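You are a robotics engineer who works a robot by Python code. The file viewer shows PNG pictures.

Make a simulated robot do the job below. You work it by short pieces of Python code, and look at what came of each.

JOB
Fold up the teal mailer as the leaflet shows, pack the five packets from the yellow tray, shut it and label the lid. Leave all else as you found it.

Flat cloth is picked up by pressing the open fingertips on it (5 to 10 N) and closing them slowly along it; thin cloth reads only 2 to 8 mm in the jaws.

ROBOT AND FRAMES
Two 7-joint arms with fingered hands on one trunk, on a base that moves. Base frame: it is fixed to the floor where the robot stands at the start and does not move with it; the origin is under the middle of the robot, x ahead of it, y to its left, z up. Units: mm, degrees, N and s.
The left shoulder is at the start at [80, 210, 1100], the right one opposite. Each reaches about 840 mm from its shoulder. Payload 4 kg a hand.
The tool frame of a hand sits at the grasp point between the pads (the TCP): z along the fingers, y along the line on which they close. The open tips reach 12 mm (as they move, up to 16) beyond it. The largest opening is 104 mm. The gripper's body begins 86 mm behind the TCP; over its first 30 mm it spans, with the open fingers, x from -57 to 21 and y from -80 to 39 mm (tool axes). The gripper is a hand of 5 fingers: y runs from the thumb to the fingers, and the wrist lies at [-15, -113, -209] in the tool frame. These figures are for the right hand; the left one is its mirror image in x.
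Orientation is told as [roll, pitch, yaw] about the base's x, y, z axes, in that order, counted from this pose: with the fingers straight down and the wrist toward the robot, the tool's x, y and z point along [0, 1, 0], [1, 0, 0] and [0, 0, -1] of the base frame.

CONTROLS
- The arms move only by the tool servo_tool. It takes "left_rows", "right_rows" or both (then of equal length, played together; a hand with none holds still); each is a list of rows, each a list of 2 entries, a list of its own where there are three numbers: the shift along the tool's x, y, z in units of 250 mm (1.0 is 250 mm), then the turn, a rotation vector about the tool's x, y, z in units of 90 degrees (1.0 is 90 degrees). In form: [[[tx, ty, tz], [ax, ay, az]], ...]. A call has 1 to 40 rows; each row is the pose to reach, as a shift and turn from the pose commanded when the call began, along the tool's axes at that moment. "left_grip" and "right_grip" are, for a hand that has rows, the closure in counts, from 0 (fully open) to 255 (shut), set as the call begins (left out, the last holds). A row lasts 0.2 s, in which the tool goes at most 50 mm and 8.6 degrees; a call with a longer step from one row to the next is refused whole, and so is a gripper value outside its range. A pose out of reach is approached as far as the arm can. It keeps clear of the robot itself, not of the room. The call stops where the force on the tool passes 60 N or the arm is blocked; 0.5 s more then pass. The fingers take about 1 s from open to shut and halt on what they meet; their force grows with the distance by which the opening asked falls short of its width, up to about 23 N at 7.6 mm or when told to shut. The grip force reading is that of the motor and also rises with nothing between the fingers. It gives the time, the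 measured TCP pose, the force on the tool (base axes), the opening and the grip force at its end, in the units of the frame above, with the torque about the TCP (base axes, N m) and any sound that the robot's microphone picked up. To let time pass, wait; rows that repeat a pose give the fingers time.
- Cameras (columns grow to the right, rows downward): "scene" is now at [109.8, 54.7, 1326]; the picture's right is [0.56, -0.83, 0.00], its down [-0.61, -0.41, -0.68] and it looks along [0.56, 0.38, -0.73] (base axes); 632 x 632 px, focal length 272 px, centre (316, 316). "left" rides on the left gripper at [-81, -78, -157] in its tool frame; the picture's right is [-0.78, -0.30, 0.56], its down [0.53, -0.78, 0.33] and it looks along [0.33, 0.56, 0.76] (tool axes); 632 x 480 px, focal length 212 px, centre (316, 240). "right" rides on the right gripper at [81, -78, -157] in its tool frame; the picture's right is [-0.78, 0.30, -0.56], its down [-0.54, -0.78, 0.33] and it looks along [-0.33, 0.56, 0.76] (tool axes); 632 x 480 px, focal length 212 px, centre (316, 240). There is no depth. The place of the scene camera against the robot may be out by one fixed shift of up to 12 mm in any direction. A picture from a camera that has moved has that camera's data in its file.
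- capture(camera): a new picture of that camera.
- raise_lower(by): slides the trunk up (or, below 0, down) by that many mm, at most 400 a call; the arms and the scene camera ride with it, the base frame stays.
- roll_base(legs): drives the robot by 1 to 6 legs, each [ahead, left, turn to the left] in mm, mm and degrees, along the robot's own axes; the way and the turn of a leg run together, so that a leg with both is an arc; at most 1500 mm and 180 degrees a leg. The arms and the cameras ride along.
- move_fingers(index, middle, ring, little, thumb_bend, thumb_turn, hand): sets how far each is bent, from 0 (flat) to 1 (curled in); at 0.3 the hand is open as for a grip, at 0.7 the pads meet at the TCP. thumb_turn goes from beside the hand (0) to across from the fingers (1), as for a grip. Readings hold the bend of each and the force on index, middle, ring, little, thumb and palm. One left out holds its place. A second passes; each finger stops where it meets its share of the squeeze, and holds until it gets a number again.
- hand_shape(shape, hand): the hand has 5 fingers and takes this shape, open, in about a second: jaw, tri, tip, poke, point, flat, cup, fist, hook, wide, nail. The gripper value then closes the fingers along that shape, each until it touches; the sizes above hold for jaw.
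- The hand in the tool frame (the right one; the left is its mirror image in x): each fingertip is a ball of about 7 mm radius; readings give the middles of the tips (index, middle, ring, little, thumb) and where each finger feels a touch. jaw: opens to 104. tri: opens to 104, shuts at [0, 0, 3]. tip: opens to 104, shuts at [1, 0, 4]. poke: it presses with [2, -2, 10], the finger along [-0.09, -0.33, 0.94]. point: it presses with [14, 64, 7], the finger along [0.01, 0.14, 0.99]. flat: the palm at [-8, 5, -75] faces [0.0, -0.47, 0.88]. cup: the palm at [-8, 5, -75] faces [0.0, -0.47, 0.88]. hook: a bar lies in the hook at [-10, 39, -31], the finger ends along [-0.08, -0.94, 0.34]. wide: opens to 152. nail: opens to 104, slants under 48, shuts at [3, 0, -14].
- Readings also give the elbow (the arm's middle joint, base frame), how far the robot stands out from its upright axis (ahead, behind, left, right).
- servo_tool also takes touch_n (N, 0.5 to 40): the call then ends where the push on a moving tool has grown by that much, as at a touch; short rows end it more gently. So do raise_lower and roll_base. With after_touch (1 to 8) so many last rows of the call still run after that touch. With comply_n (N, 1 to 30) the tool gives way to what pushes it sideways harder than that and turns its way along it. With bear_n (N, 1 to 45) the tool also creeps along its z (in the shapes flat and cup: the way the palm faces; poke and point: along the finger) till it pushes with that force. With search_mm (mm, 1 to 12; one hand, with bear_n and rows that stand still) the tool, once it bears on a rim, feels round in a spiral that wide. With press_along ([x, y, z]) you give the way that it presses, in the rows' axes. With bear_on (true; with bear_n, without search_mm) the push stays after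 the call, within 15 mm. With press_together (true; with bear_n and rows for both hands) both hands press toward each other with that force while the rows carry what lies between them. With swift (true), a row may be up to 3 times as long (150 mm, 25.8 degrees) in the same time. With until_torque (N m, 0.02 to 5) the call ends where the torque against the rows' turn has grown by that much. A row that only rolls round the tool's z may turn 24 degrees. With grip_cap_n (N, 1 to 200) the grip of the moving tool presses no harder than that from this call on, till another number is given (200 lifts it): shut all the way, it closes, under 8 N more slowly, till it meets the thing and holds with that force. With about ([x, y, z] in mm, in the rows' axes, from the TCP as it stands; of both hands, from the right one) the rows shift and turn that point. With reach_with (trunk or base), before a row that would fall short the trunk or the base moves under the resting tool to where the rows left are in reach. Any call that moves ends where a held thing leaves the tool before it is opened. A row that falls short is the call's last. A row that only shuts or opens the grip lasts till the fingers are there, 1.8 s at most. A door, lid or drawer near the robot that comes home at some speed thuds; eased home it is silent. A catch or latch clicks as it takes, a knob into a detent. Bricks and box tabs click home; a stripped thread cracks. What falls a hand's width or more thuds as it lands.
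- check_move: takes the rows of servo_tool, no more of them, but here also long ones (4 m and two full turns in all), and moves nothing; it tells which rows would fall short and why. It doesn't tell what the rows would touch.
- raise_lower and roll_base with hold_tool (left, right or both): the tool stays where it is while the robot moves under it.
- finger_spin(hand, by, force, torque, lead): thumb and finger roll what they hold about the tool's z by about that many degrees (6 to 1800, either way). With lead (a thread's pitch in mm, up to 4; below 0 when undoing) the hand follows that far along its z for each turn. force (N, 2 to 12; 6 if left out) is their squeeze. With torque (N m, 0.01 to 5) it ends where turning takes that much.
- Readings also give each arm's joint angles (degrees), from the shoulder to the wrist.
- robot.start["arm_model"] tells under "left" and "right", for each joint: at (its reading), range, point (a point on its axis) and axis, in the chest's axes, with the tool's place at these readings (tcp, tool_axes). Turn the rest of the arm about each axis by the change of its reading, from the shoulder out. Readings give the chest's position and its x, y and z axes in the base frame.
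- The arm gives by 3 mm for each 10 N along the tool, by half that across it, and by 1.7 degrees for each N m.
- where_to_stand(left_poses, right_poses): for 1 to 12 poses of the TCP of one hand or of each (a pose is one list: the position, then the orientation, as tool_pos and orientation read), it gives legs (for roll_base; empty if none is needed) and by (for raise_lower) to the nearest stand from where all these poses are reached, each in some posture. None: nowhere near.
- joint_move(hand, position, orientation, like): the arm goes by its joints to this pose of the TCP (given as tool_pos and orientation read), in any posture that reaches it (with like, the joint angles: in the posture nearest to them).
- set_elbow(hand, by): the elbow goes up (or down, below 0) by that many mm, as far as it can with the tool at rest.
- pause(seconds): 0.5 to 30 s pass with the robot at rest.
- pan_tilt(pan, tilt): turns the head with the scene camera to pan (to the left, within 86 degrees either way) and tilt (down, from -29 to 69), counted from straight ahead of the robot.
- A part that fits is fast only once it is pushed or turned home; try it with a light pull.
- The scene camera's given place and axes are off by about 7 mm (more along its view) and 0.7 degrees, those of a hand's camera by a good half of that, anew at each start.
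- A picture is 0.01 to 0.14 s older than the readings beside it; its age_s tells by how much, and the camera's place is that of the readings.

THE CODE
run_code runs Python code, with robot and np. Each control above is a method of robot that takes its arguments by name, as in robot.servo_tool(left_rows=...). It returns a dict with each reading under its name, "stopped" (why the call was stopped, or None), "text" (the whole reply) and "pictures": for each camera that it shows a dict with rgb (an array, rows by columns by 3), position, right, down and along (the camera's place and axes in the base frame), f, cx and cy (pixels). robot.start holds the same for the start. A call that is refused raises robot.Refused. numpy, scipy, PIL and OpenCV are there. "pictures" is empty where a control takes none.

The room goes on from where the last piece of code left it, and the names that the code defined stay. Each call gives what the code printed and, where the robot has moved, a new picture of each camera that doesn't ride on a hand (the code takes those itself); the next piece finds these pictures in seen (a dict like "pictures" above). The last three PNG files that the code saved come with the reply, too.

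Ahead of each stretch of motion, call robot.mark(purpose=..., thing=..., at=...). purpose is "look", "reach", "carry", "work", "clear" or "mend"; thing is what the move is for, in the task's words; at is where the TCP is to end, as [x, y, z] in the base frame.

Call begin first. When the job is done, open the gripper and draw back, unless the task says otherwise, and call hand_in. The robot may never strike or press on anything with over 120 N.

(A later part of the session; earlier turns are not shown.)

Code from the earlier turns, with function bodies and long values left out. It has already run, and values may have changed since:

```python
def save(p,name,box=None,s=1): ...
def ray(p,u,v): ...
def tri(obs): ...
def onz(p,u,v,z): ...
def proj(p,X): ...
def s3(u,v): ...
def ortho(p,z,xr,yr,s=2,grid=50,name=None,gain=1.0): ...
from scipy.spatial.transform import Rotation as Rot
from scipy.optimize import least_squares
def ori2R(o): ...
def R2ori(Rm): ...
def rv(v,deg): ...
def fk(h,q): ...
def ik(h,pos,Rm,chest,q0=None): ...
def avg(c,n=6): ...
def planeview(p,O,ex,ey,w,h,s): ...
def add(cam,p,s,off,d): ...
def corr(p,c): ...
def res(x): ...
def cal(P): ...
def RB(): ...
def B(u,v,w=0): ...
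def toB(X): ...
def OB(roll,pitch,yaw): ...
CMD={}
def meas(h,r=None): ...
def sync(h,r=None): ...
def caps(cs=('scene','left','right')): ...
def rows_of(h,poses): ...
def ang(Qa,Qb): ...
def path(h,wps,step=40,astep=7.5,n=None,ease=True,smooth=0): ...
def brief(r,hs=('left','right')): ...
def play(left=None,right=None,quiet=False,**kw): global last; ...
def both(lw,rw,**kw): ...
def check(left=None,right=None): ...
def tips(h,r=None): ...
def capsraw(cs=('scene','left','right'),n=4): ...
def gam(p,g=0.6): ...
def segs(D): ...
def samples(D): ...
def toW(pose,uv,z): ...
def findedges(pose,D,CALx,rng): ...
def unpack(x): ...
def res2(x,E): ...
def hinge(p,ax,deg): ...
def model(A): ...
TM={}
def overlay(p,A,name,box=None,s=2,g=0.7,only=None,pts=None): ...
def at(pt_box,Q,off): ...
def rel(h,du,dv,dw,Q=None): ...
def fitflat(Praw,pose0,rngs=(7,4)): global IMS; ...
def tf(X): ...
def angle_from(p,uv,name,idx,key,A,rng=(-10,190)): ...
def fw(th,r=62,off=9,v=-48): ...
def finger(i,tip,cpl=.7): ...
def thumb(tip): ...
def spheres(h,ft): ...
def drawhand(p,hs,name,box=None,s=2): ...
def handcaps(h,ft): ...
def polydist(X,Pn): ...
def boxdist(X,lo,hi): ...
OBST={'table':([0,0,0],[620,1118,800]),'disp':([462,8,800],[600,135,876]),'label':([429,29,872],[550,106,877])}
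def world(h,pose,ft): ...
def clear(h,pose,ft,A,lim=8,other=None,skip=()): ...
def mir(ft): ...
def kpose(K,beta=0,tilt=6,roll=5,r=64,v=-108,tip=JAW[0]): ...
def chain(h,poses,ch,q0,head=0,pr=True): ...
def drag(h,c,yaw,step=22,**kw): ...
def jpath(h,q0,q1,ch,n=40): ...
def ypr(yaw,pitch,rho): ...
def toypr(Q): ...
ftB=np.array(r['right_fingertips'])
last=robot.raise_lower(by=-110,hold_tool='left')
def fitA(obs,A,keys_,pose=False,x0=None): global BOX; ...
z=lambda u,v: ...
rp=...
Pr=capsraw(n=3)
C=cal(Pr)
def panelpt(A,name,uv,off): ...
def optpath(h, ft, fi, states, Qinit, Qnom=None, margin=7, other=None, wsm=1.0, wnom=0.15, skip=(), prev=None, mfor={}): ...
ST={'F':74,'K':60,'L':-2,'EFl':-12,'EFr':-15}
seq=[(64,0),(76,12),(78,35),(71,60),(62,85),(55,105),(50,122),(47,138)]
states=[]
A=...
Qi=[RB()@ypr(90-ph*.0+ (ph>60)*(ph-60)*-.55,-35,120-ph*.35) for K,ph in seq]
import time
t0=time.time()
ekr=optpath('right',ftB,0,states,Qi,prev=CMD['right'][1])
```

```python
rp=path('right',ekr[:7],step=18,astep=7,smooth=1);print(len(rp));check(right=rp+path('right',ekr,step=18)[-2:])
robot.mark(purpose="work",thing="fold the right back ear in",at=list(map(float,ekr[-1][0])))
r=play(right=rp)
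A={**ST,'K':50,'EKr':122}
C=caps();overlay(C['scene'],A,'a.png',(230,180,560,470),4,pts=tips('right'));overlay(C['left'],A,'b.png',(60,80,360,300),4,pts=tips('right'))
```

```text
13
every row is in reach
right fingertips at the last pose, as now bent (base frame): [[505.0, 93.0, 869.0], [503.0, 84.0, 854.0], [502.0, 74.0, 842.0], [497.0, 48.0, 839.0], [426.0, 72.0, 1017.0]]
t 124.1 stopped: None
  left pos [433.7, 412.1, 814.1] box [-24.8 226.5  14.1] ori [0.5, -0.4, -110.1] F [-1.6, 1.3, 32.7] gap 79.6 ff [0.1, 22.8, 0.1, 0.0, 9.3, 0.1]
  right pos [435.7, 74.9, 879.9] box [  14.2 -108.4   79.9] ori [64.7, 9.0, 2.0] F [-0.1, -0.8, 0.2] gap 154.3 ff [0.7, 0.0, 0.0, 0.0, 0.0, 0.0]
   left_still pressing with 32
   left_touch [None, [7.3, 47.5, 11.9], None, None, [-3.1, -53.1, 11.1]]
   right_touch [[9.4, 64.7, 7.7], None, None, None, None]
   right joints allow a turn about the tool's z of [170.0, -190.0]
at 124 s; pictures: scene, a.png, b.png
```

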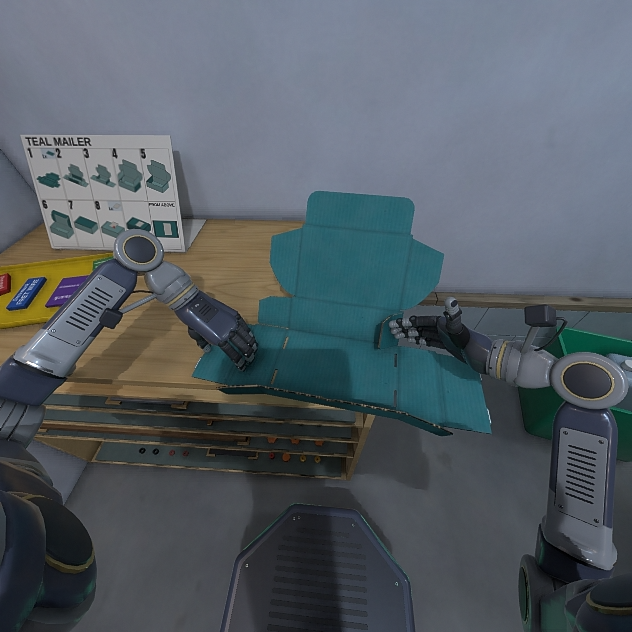

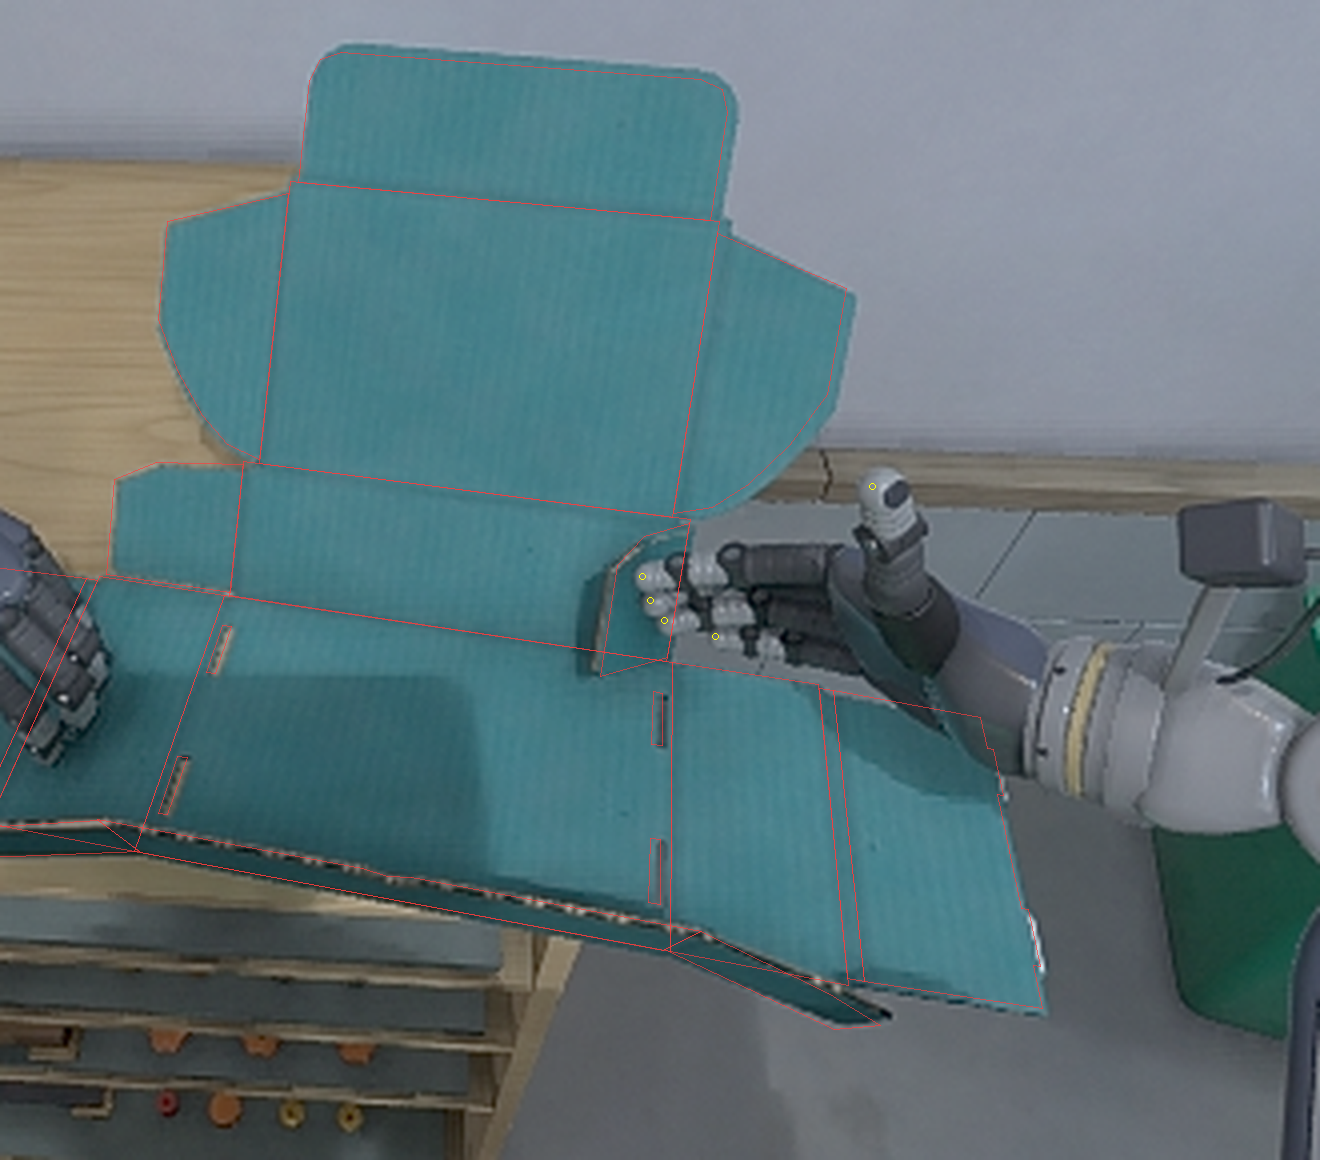

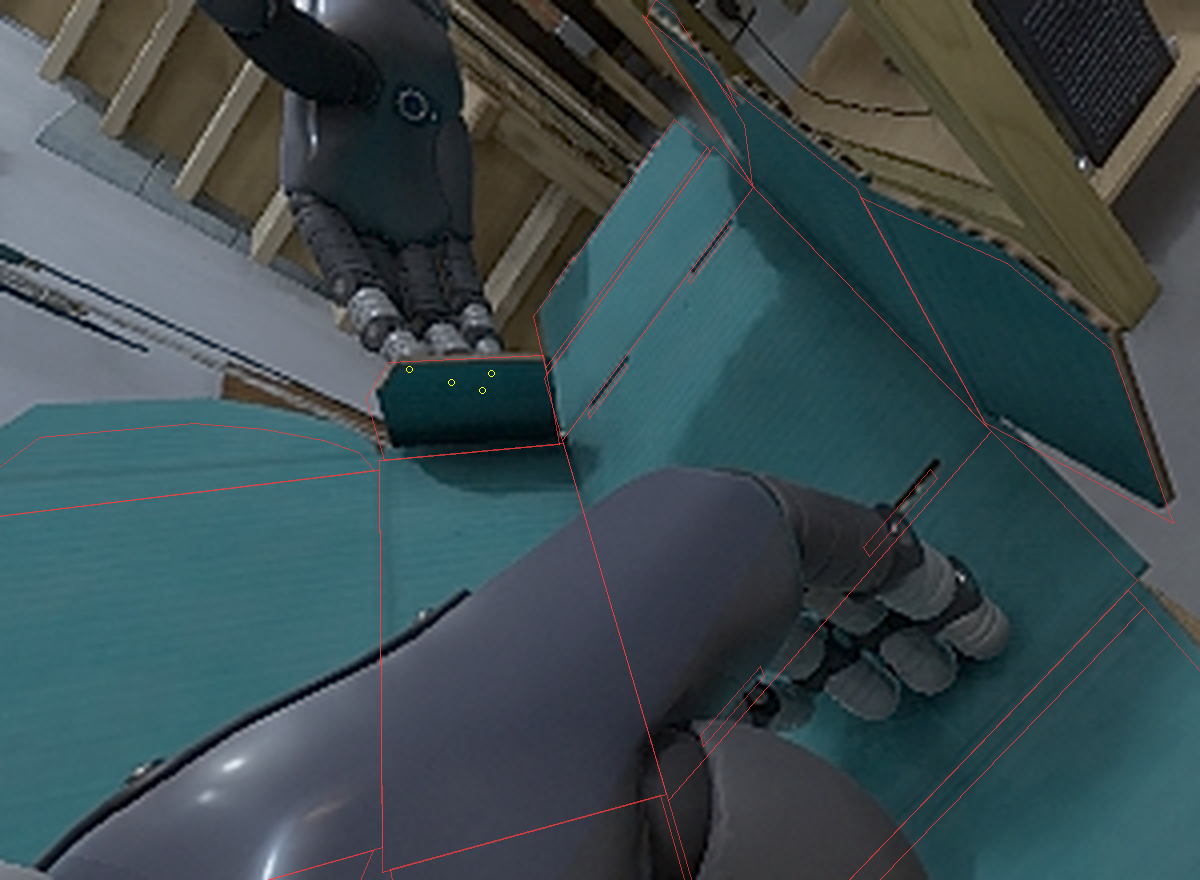

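```python
seq=[(50,138),(49,150),(48,160)];states=[]
for K,ph in seq:
    A={**ST,'K':K,'EKr':ph};states.append((A,'EKr',panelpt(A,'EKr',(79+50,-121-58),-8.3)))
ekr2=optpath('right',ftB,0,states,[RB()@ypr(50,-22,75),RB()@ypr(45,-18,72),RB()@ypr(40,-14,70)],prev=CMD['right'][1])
r=play(right=path('right',ekr2,step=14))
C=caps();overlay(C['scene'],A,'a.png',(230,180,560,470),4,pts=tips('right'));overlay(C['left'],A,'b.png',(60,80,360,300),4,pts=tips('right'));overlay(C['right'],A,'c.png',None,2)
```

```text
{'F': 74, 'K': 50, 'EKr': 138} [ 19.1 -91.3  75.2] [ 54.2 -21.1  78.7] [(0, 'f0.2', 'EKr'), (0, 'f1.2', 'EKr'), (2, 'f2.2', 'EKr')]
{'F': 74, 'K': 49, 'EKr': 150} [ 26.8 -77.5  72.3] [ 48.3 -14.8  76. ] [(0, 'f0.2', 'EKr'), (0, 'f1.2', 'EKr'), (1, 'f2.2', 'EKr')]
{'F': 74, 'K': 48, 'EKr': 160} [ 34.8 -67.3  69.6] [43.5 -8.8 74.2] [(0, 'f0.2', 'EKr'), (0, 'f1.2', 'EKr'), (0, 'f2.2', 'EKr')]
t 125.6 stopped: None
  left pos [433.8, 411.3, 813.2] box [-24.6 225.8  13.2] ori [0.6, -0.8, -110.1] F [-1.0, 3.7, 30.8] gap 76.3 ff [0.1, 23.4, 0.0, 0.0, 8.0, 0.0]
  right pos [461.7, 114.6, 868.5] box [ 35.7 -66.1  68.5] ori [45.8, 15.3, -14.9] F [-0.7, -0.5, -0.2] gap 154.3 ff [0.0, 0.0, 1.1, 0.0, 0.0, 0.0]
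   left_still pressing with 32
   left_touch [None, [8.2, 46.3, 11.9], None, None, [-2.9, -51.8, 9.9]]
   right_touch [None, None, [-31.6, 63.9, 7.3], None, None]
   right joints allow a turn about the tool's z of [100.0, -230.0]
at 126 s; pictures: scene, a.png, b.png, c.png
```

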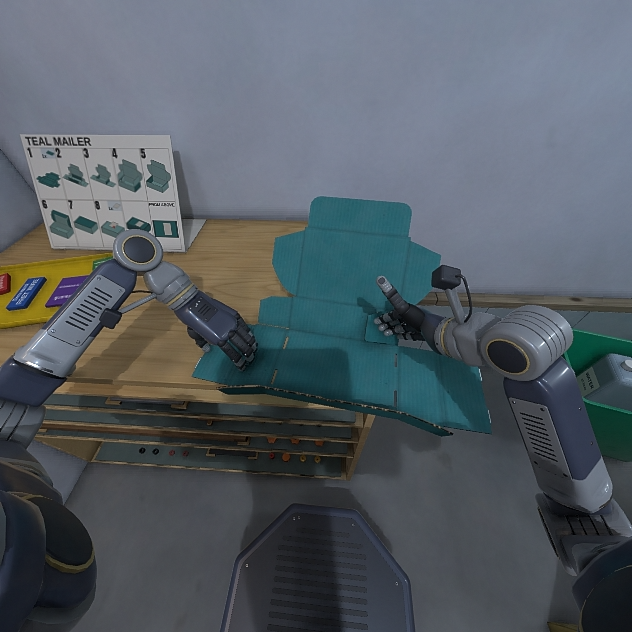

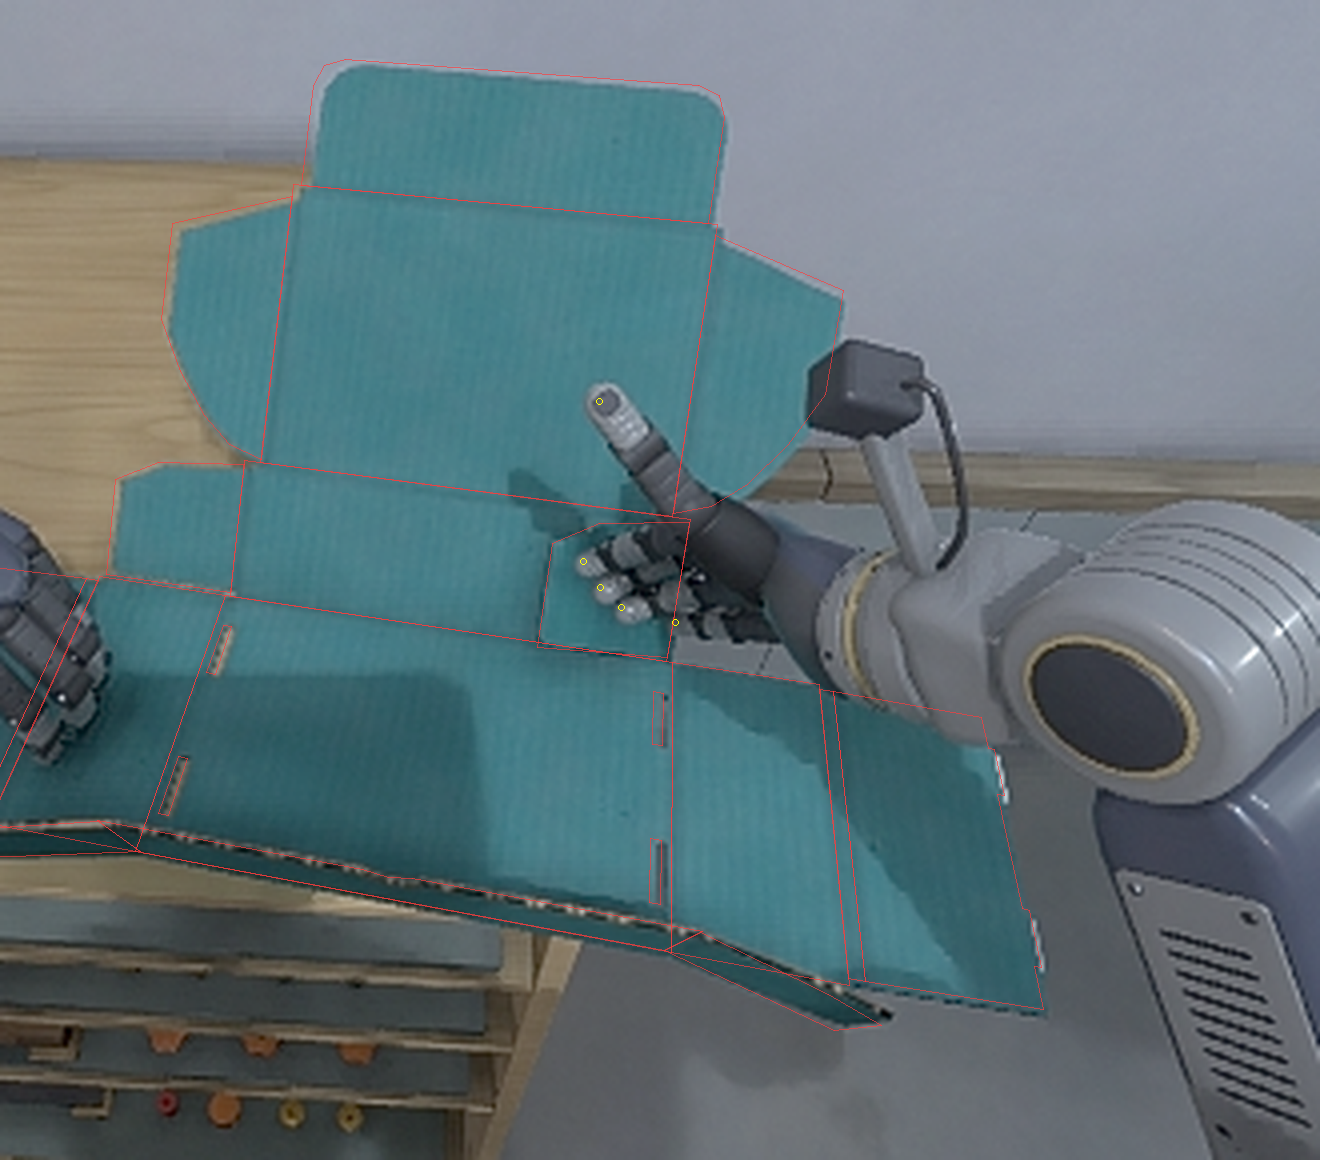

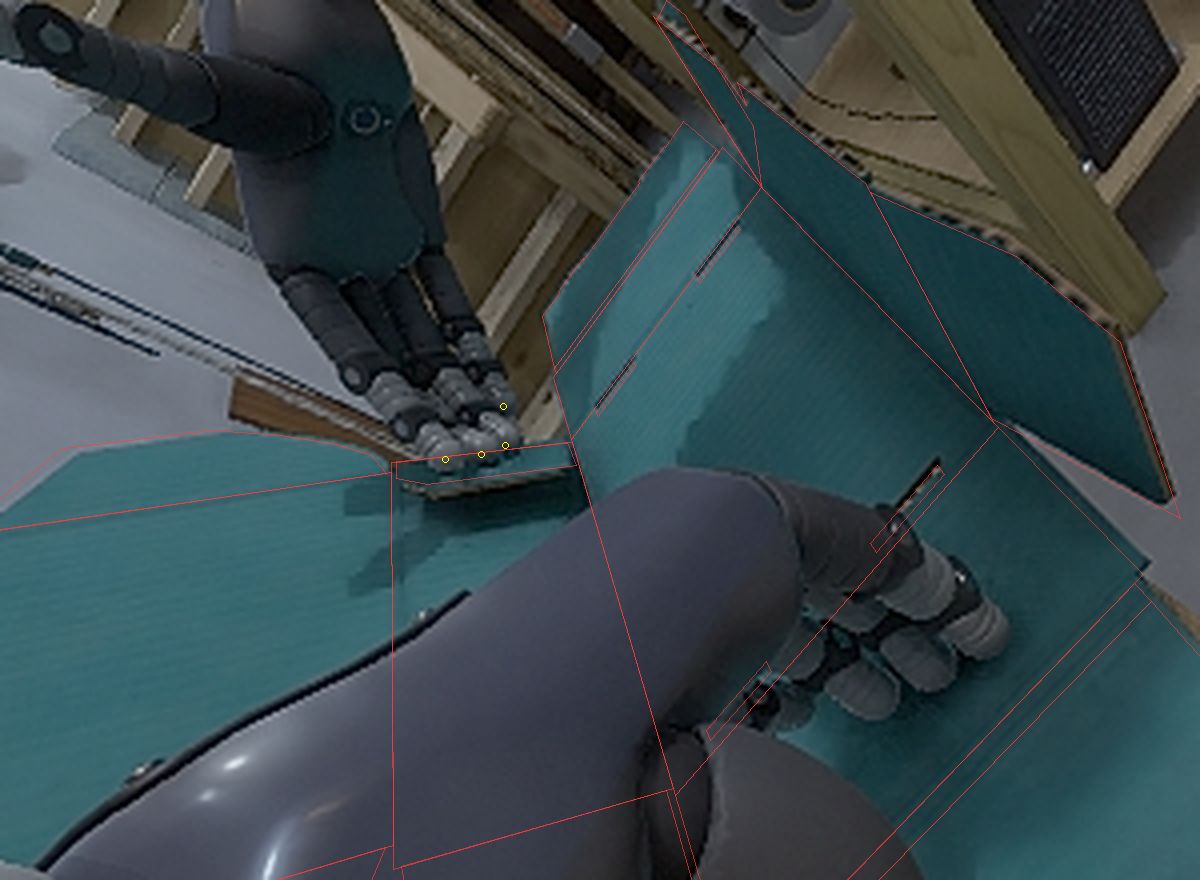

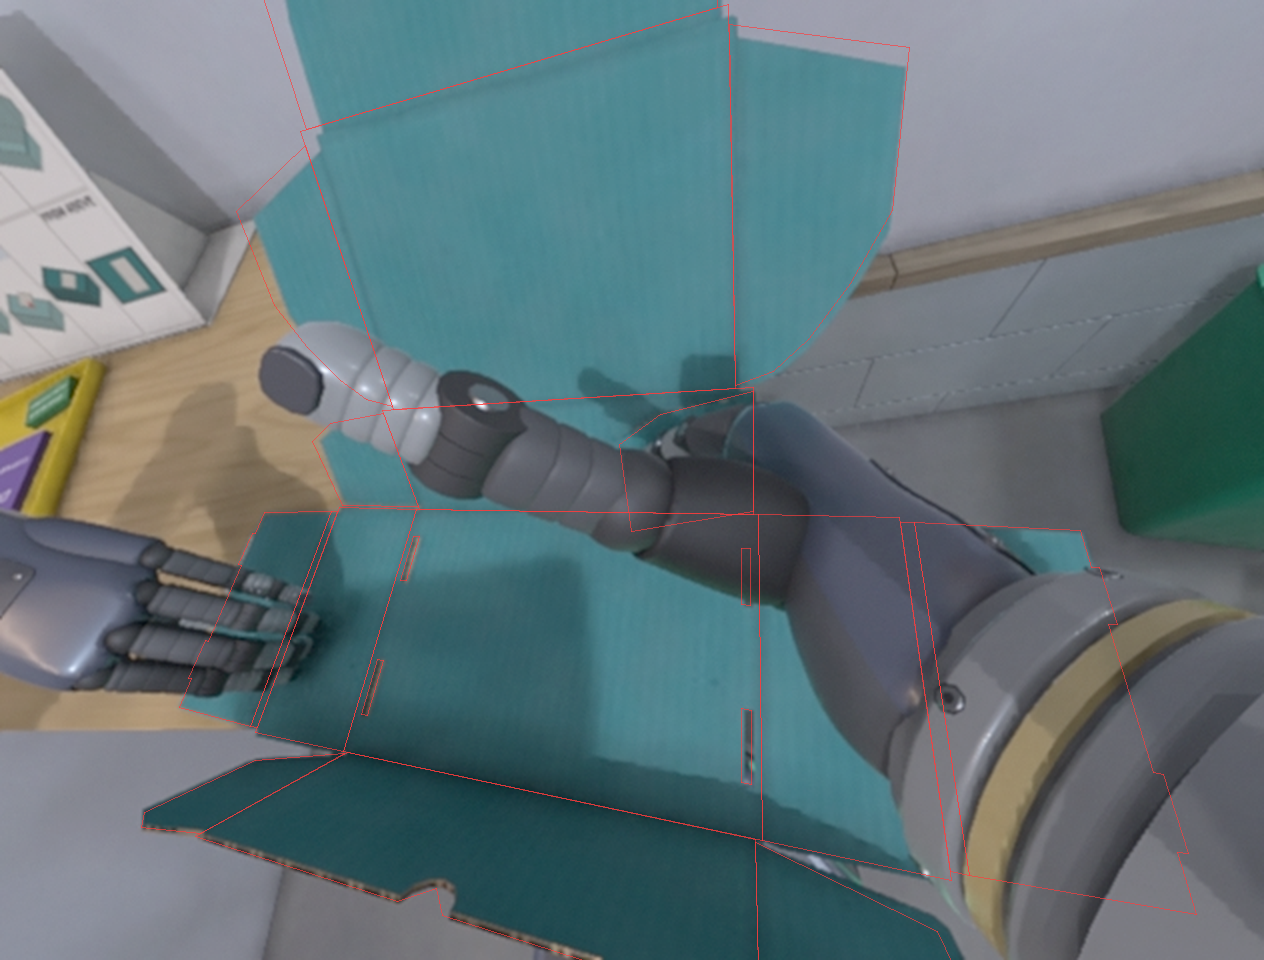

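```python
k=np.radians(46);nK=np.array([-np.sin(k),0,np.cos(k)])
p0,Q0=CMD['right'];r=play(right=[(p0+RB()@(-nK*d+[0,d*.15,0]),Q0) for d in(7,13,16)],quiet=True);print(r['right_finger forces'])
C=caps(('left',));overlay(C['left'],{**ST,'K':44,'EKr':178},'a.png',(60,80,360,300),4,pts=tips('right'))
ST.update(K=60,EKr=88)
seq=[(74,-28),(76,-15),(85,0),(86,30),(82,60),(75,88),(69,115),(65,140),(63,160),(62,178)];states=[]
for F_,ph in seq:
    A={**ST,'F':F_,'EFr':ph if ph>-20 else -15};A2={**A,'EFr':ph};states.append((A,'EFr',panelpt(A2,'EFr',(-79-40,-121-56),-8.3)))
Qi=[RB()@ypr(np.interp(ph,[-15,90,178],[42,72,98]),-25,np.interp(ph,[-15,178],[60,80])) for F_,ph in seq]
efr=optpath('right',ftB,1,states,Qi)
```

```text
[0.0, 0.0, 2.2, 0.1, 0.0, 0.1]
{'F': 74, 'K': 60, 'EFr': -15} [-176.5 -142.2   25.3] [ 22.7 -38.   56.6] []
{'F': 76, 'K': 60, 'EFr': -15} [-162.3 -144.3   27.1] [ 18.1 -41.4  56.5] [(-1, 'f2.2', 'EFr'), (0, 'f0.2', 'EFr'), (0, 'f1.2', 'EFr'), (1, 'f1.1', 'EFr'), (3, 'f0.1', 'EFr')]
{'F': 85, 'K': 60, 'EFr': 0} [-147.8 -159.9   38. ] [ 31.2 -37.8  60. ] [(-1, 'f2.2', 'EFr'), (0, 'f0.2', 'EFr'), (0, 'f1.2', 'EFr'), (3, 'f1.1', 'EFr'), (5, 'f0.1', 'EFr')]
{'F': 86, 'K': 60, 'EFr': 30} [-120.4 -175.2   38.2] [ 49.9 -41.8  61.1] [(-1, 'f0.2', 'EFr'), (0, 'f1.2', 'EFr'), (1, 'f2.2', 'EFr')]
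{'F': 82, 'K': 60, 'EFr': 60} [ -98.  -171.5   41.7] [ 64.  -45.8  63.4] [(-2, 'f0.2', 'EFr'), (0, 'f1.2', 'EFr'), (3, 'f2.2', 'EFr')]
{'F': 75, 'K': 60, 'EFr': 88} [ -92.8 -144.8   63.4] [ 63.8 -28.9  67.5] [(-8, 'f0.2', 'EFr'), (0, 'f1.2', 'EFr'), (4, 'f0.1', 'EFr')]
{'F': 69, 'K': 60, 'EFr': 115} [ -95.1 -130.3   70.3] [ 77.6 -40.2  81.2] [(-2, 'f0.2', 'EFr'), (0, 'f1.2', 'EFr'), (4, 'f2.2', 'EFr')]
{'F': 65, 'K': 60, 'EFr': 140} [-106.7 -113.9   69.3] [ 84.1 -34.9  79. ] [(0, 'f0.2', 'EFr'), (0, 'f1.2', 'EFr'), (3, 'f2.2', 'EFr')]
{'F': 63, 'K': 60, 'EFr': 160} [-119.9 -105.3   63.2] [ 88.6 -30.2  75.4] [(0, 'f1.2', 'EFr'), (1, 'f0.2', 'EFr'), (2, 'f2.2', 'EFr')]
{'F': 62, 'K': 60, 'EFr': 178} [-133.7 -102.2   54. ] [ 91.1 -27.2  70.7] [(0, 'f1.2', 'EFr'), (1, 'f0.2', 'EFr'), (1, 'f2.2', 'EFr'), (2, 'f1.2', 'F'), (3, 'f2.2', 'F')]
at 127 s; pictures: scene, a.png
```

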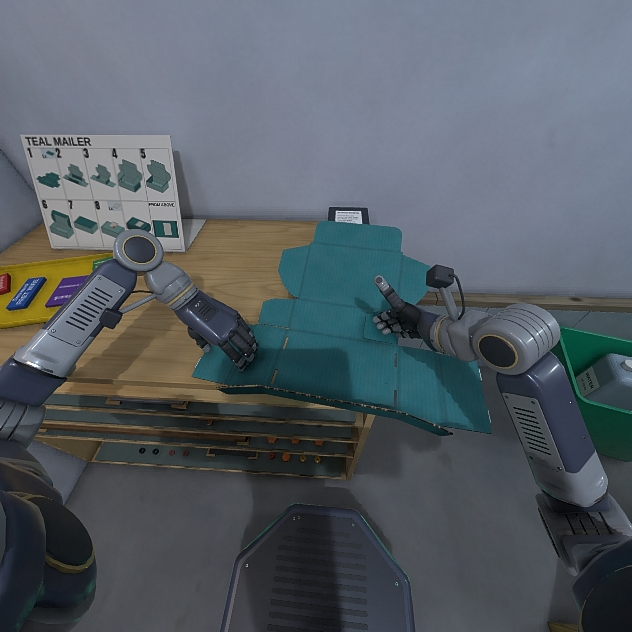

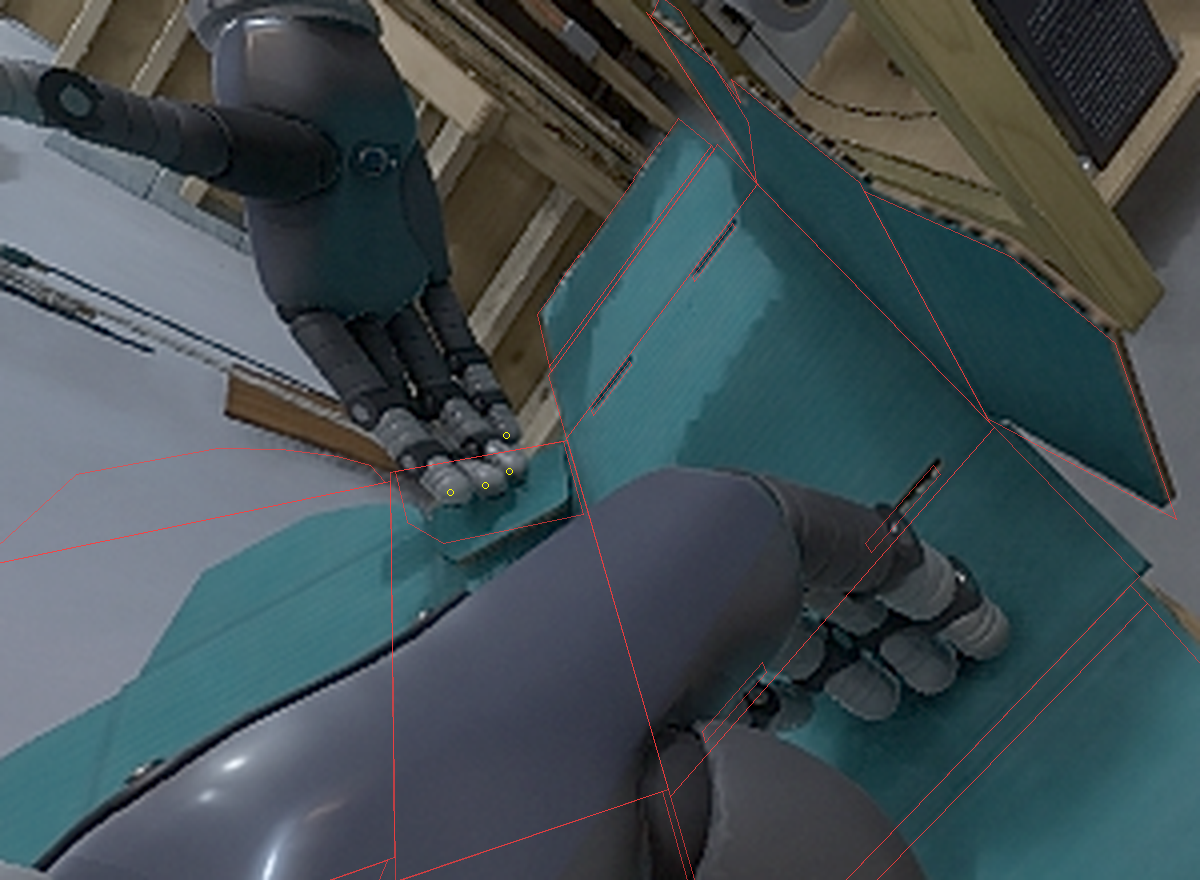

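```python
robot.mark(purpose="clear",thing="right back ear",at=list(map(float,ekr[3][0])))
back=[ekr2[2],ekr2[0],ekr[6],ekr[5],ekr[4],(ekr[3][0]+RB()@np.array([-8,-5,0]),ekr[4][1])]
r=play(right=path('right',back,step=26,smooth=1))
ST.update(K=60,EKr=82)
C=caps();overlay(C['scene'],ST,'a.png',(230,180,560,470),4,pts=tips('right'));overlay(C['left'],ST,'b.png',(60,80,360,300),4,pts=tips('right'));overlay(C['right'],ST,'c.png',None,2)
print(last['right_joint angles'],last['chest position'])
```

```text
t 128.9 stopped: None
  left pos [434.3, 411.5, 813.4] box [-24.1 226.   13.4] ori [0.5, -0.7, -110.0] F [-1.4, 3.0, 31.6] gap 76.7 ff [0.0, 22.3, 0.1, 0.0, 9.2, 0.0]
  right pos [409.7, -4.4, 876.4] box [  -3.  -190.1   76.4] ori [73.7, 14.3, 14.8] F [0.1, 0.1, -0.3] gap 154.3 ff [0.0, 0.0, 0.0, 0.1, 0.0, 0.0]
   left_still pressing with 32
   left_touch [None, [8.3, 48.0, 12.5], None, None, [-2.0, -52.7, 10.2]]
   right joints allow a turn about the tool's z of [140.0, -110.0]
[74.9, 30.6, -48.0, 100.7, 96.0, -98.6, 30.7] [19.9, 187.9, 1050.2]
at 129 s; pictures: scene, a.png, b.png, c.png
```

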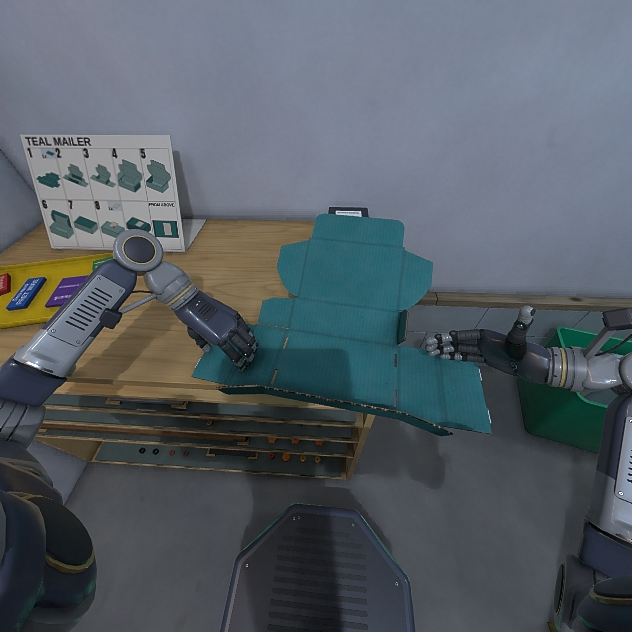

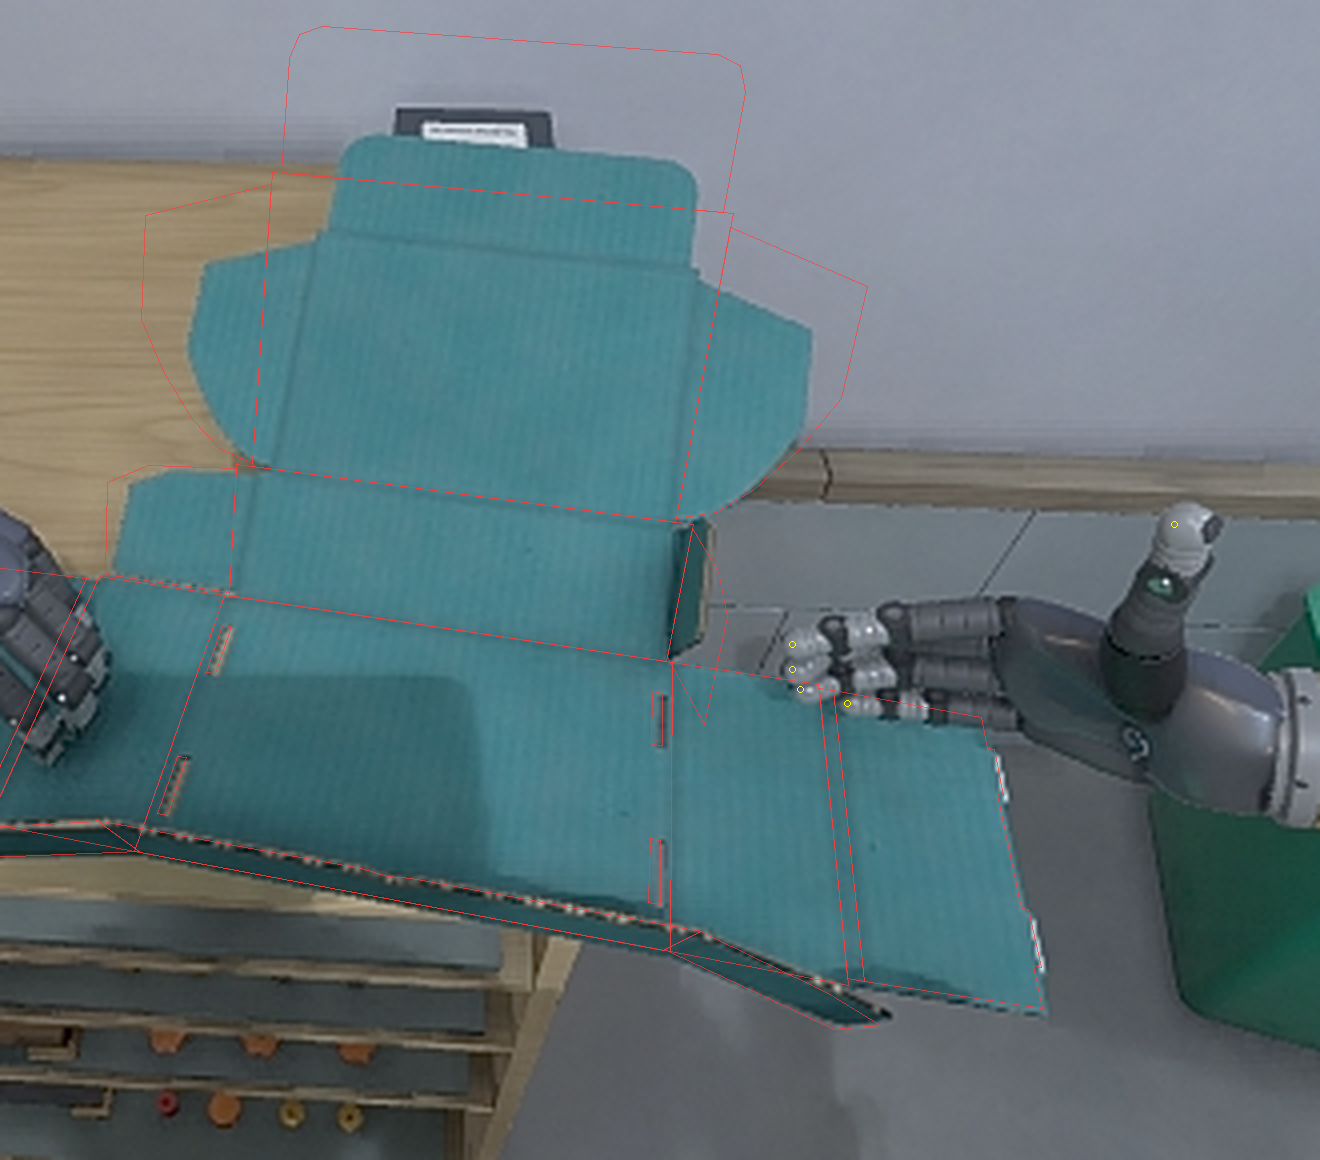

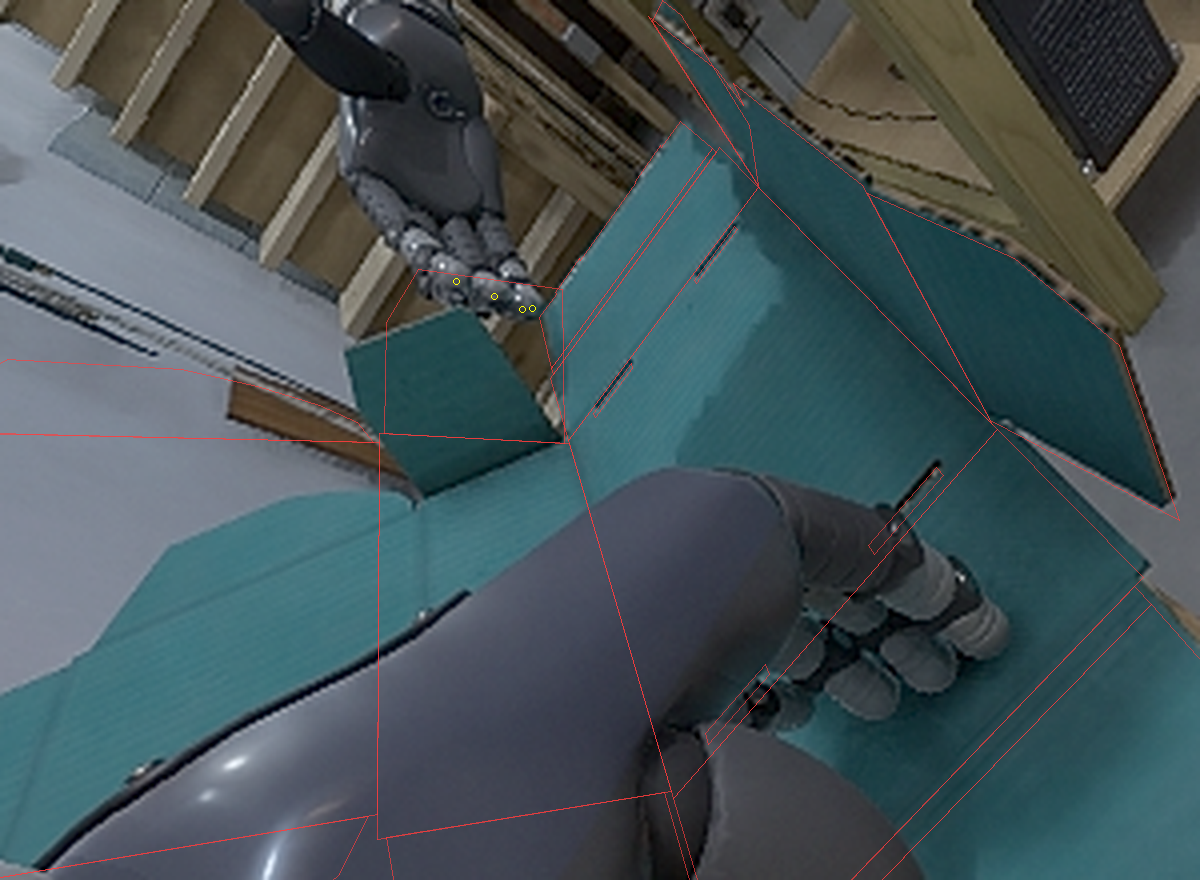

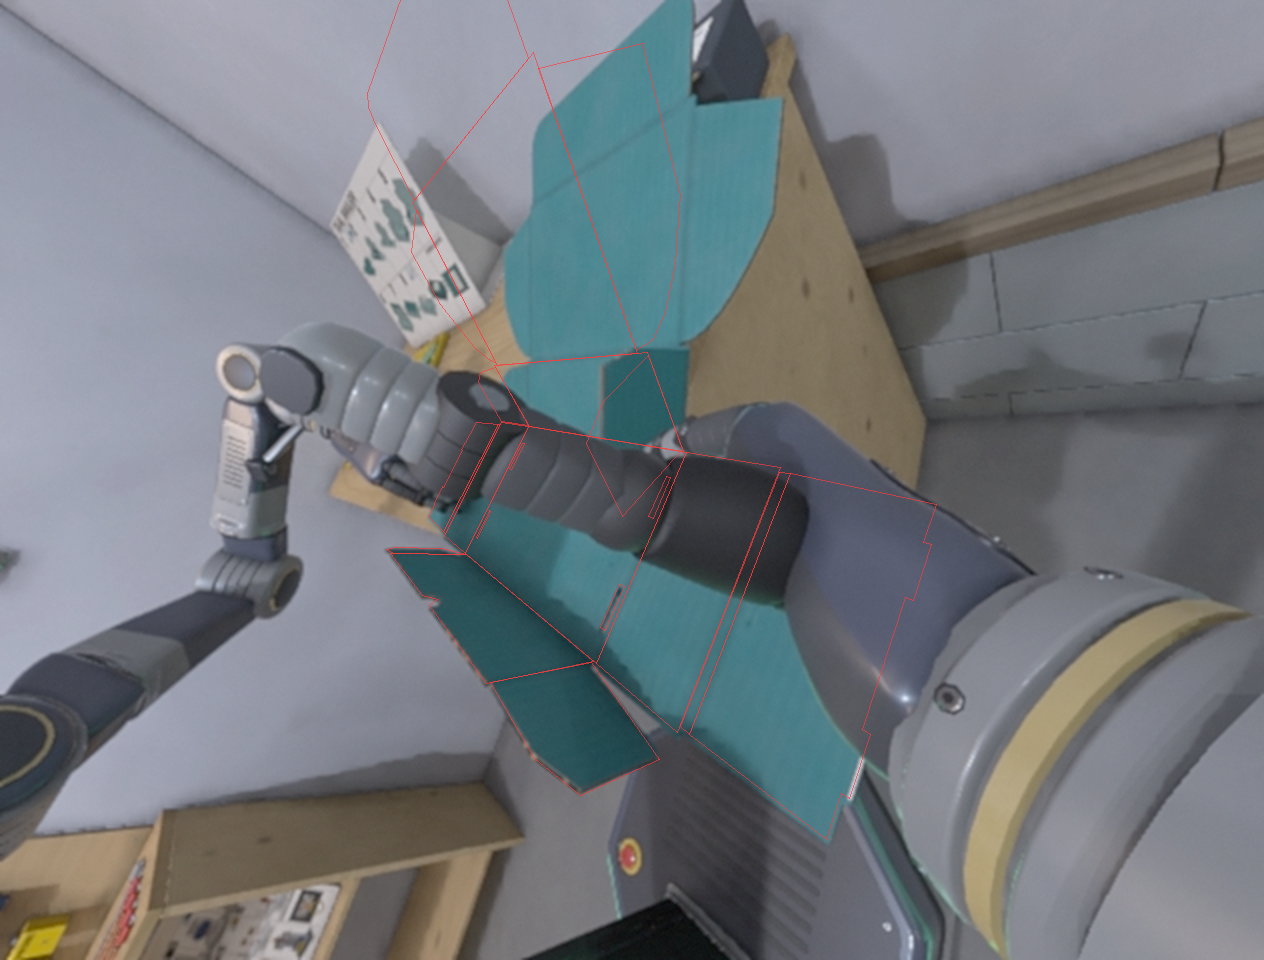

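```python
Sc,Lc=C['scene'],C['left']
A=fitA([(Lc,'EKr',1,(60+470/4,80+308/4)),(Lc,'EKr',2,(60+345/4,80+352/4)),(Lc,'K',1,(60+425/4,80+500/4)),(Sc,'Wr',5,(230+812/4,180+330/4)),(Sc,'Wl',5,(230+205/4,180+266/4))],{**ST,'K':29},['K','EKr','L'])
ST.update(A)
seq=[(ST['K'],ST['EKr']+14),(29,75),(28,50),(26,25),(24,0),(23,-18)];states=[]
for K,ph in seq:
    A2={**ST,'K':K,'EKr':ph};A={**A2,'EKr':min(ph,ST['EKr'])};states.append((A,'EKr',panelpt(A2,'EKr',(79+40,-121-60),8.3)))
Qi=[RB()@ypr(85,-18,35) for _ in seq]
un=optpath('right',ftB,1,states,Qi,wnom=.25)
```

```text
{'K': np.float64(30.1), 'EKr': np.float64(88.2), 'L': np.float64(-4.8)}  [ 0.4 -0.5 -0.6  0.3 -2.7  1.7 -1.9 -0.4 -0.3 -0.1]
{'F': 74, 'K': 30, 'EKr': 88} [  46.1 -143.    84.5] [68.8  9.1 12.7] [(0, 'f3.2', 'EKr'), (2, 'f2.1', 'EKr'), (3, 'f2.2', 'EKr')]
{'F': 74, 'K': 29, 'EKr': 75} [  30.7 -153.4   73.4] [50.3 -7.4 19.9] [(-3, 'f2.2', 'EKr'), (-1, 'f1.1', 'EKr'), (0, 'f1.2', 'EKr'), (0, 'f2.1', 'EKr')]
{'F': 74, 'K': 28, 'EKr': 50} [  36.2 -177.8   60.4] [ 61.  -20.9  36.2] [(-1, 'f2.1', 'EKr'), (-1, 'f2.2', 'EKr'), (0, 'f1.1', 'EKr'), (0, 'f1.2', 'EKr')]
{'F': 74, 'K': 26, 'EKr': 25} [  47.9 -199.3   42.7] [ 71.6 -32.1  49.7] [(-2, 'f2.1', 'EKr'), (-2, 'f2.2', 'EKr'), (0, 'f1.2', 'EKr'), (2, 'f1.1', 'EKr')]
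{'F': 74, 'K': 24, 'EKr': 0} [  62.4 -213.6   22. ] [ 68.1 -17.2  33.7] [(-7, 'f2.2', 'EKr'), (0, 'f1.2', 'EKr'), (4, 'f2.1', 'EKr')]
{'F': 74, 'K': 23, 'EKr': -18} [  70.3 -213.1    1.2] [ 56.4 -12.6  16.4] [(-2, 'f2.2', 'EKr'), (0, 'f1.2', 'EKr'), (4, 'f0.2', 'EKr')]
at 129 s; pictures: none, as the robot has not moved
```

```python
import inspect
P=caps()
save(P['scene'],'s.png',s=2)
save(P['right'],'r.png',s=2)
save(P['left'],'l.png',s=2)
```

```text
at 129 s; pictures: s.png, r.png, l.png
```

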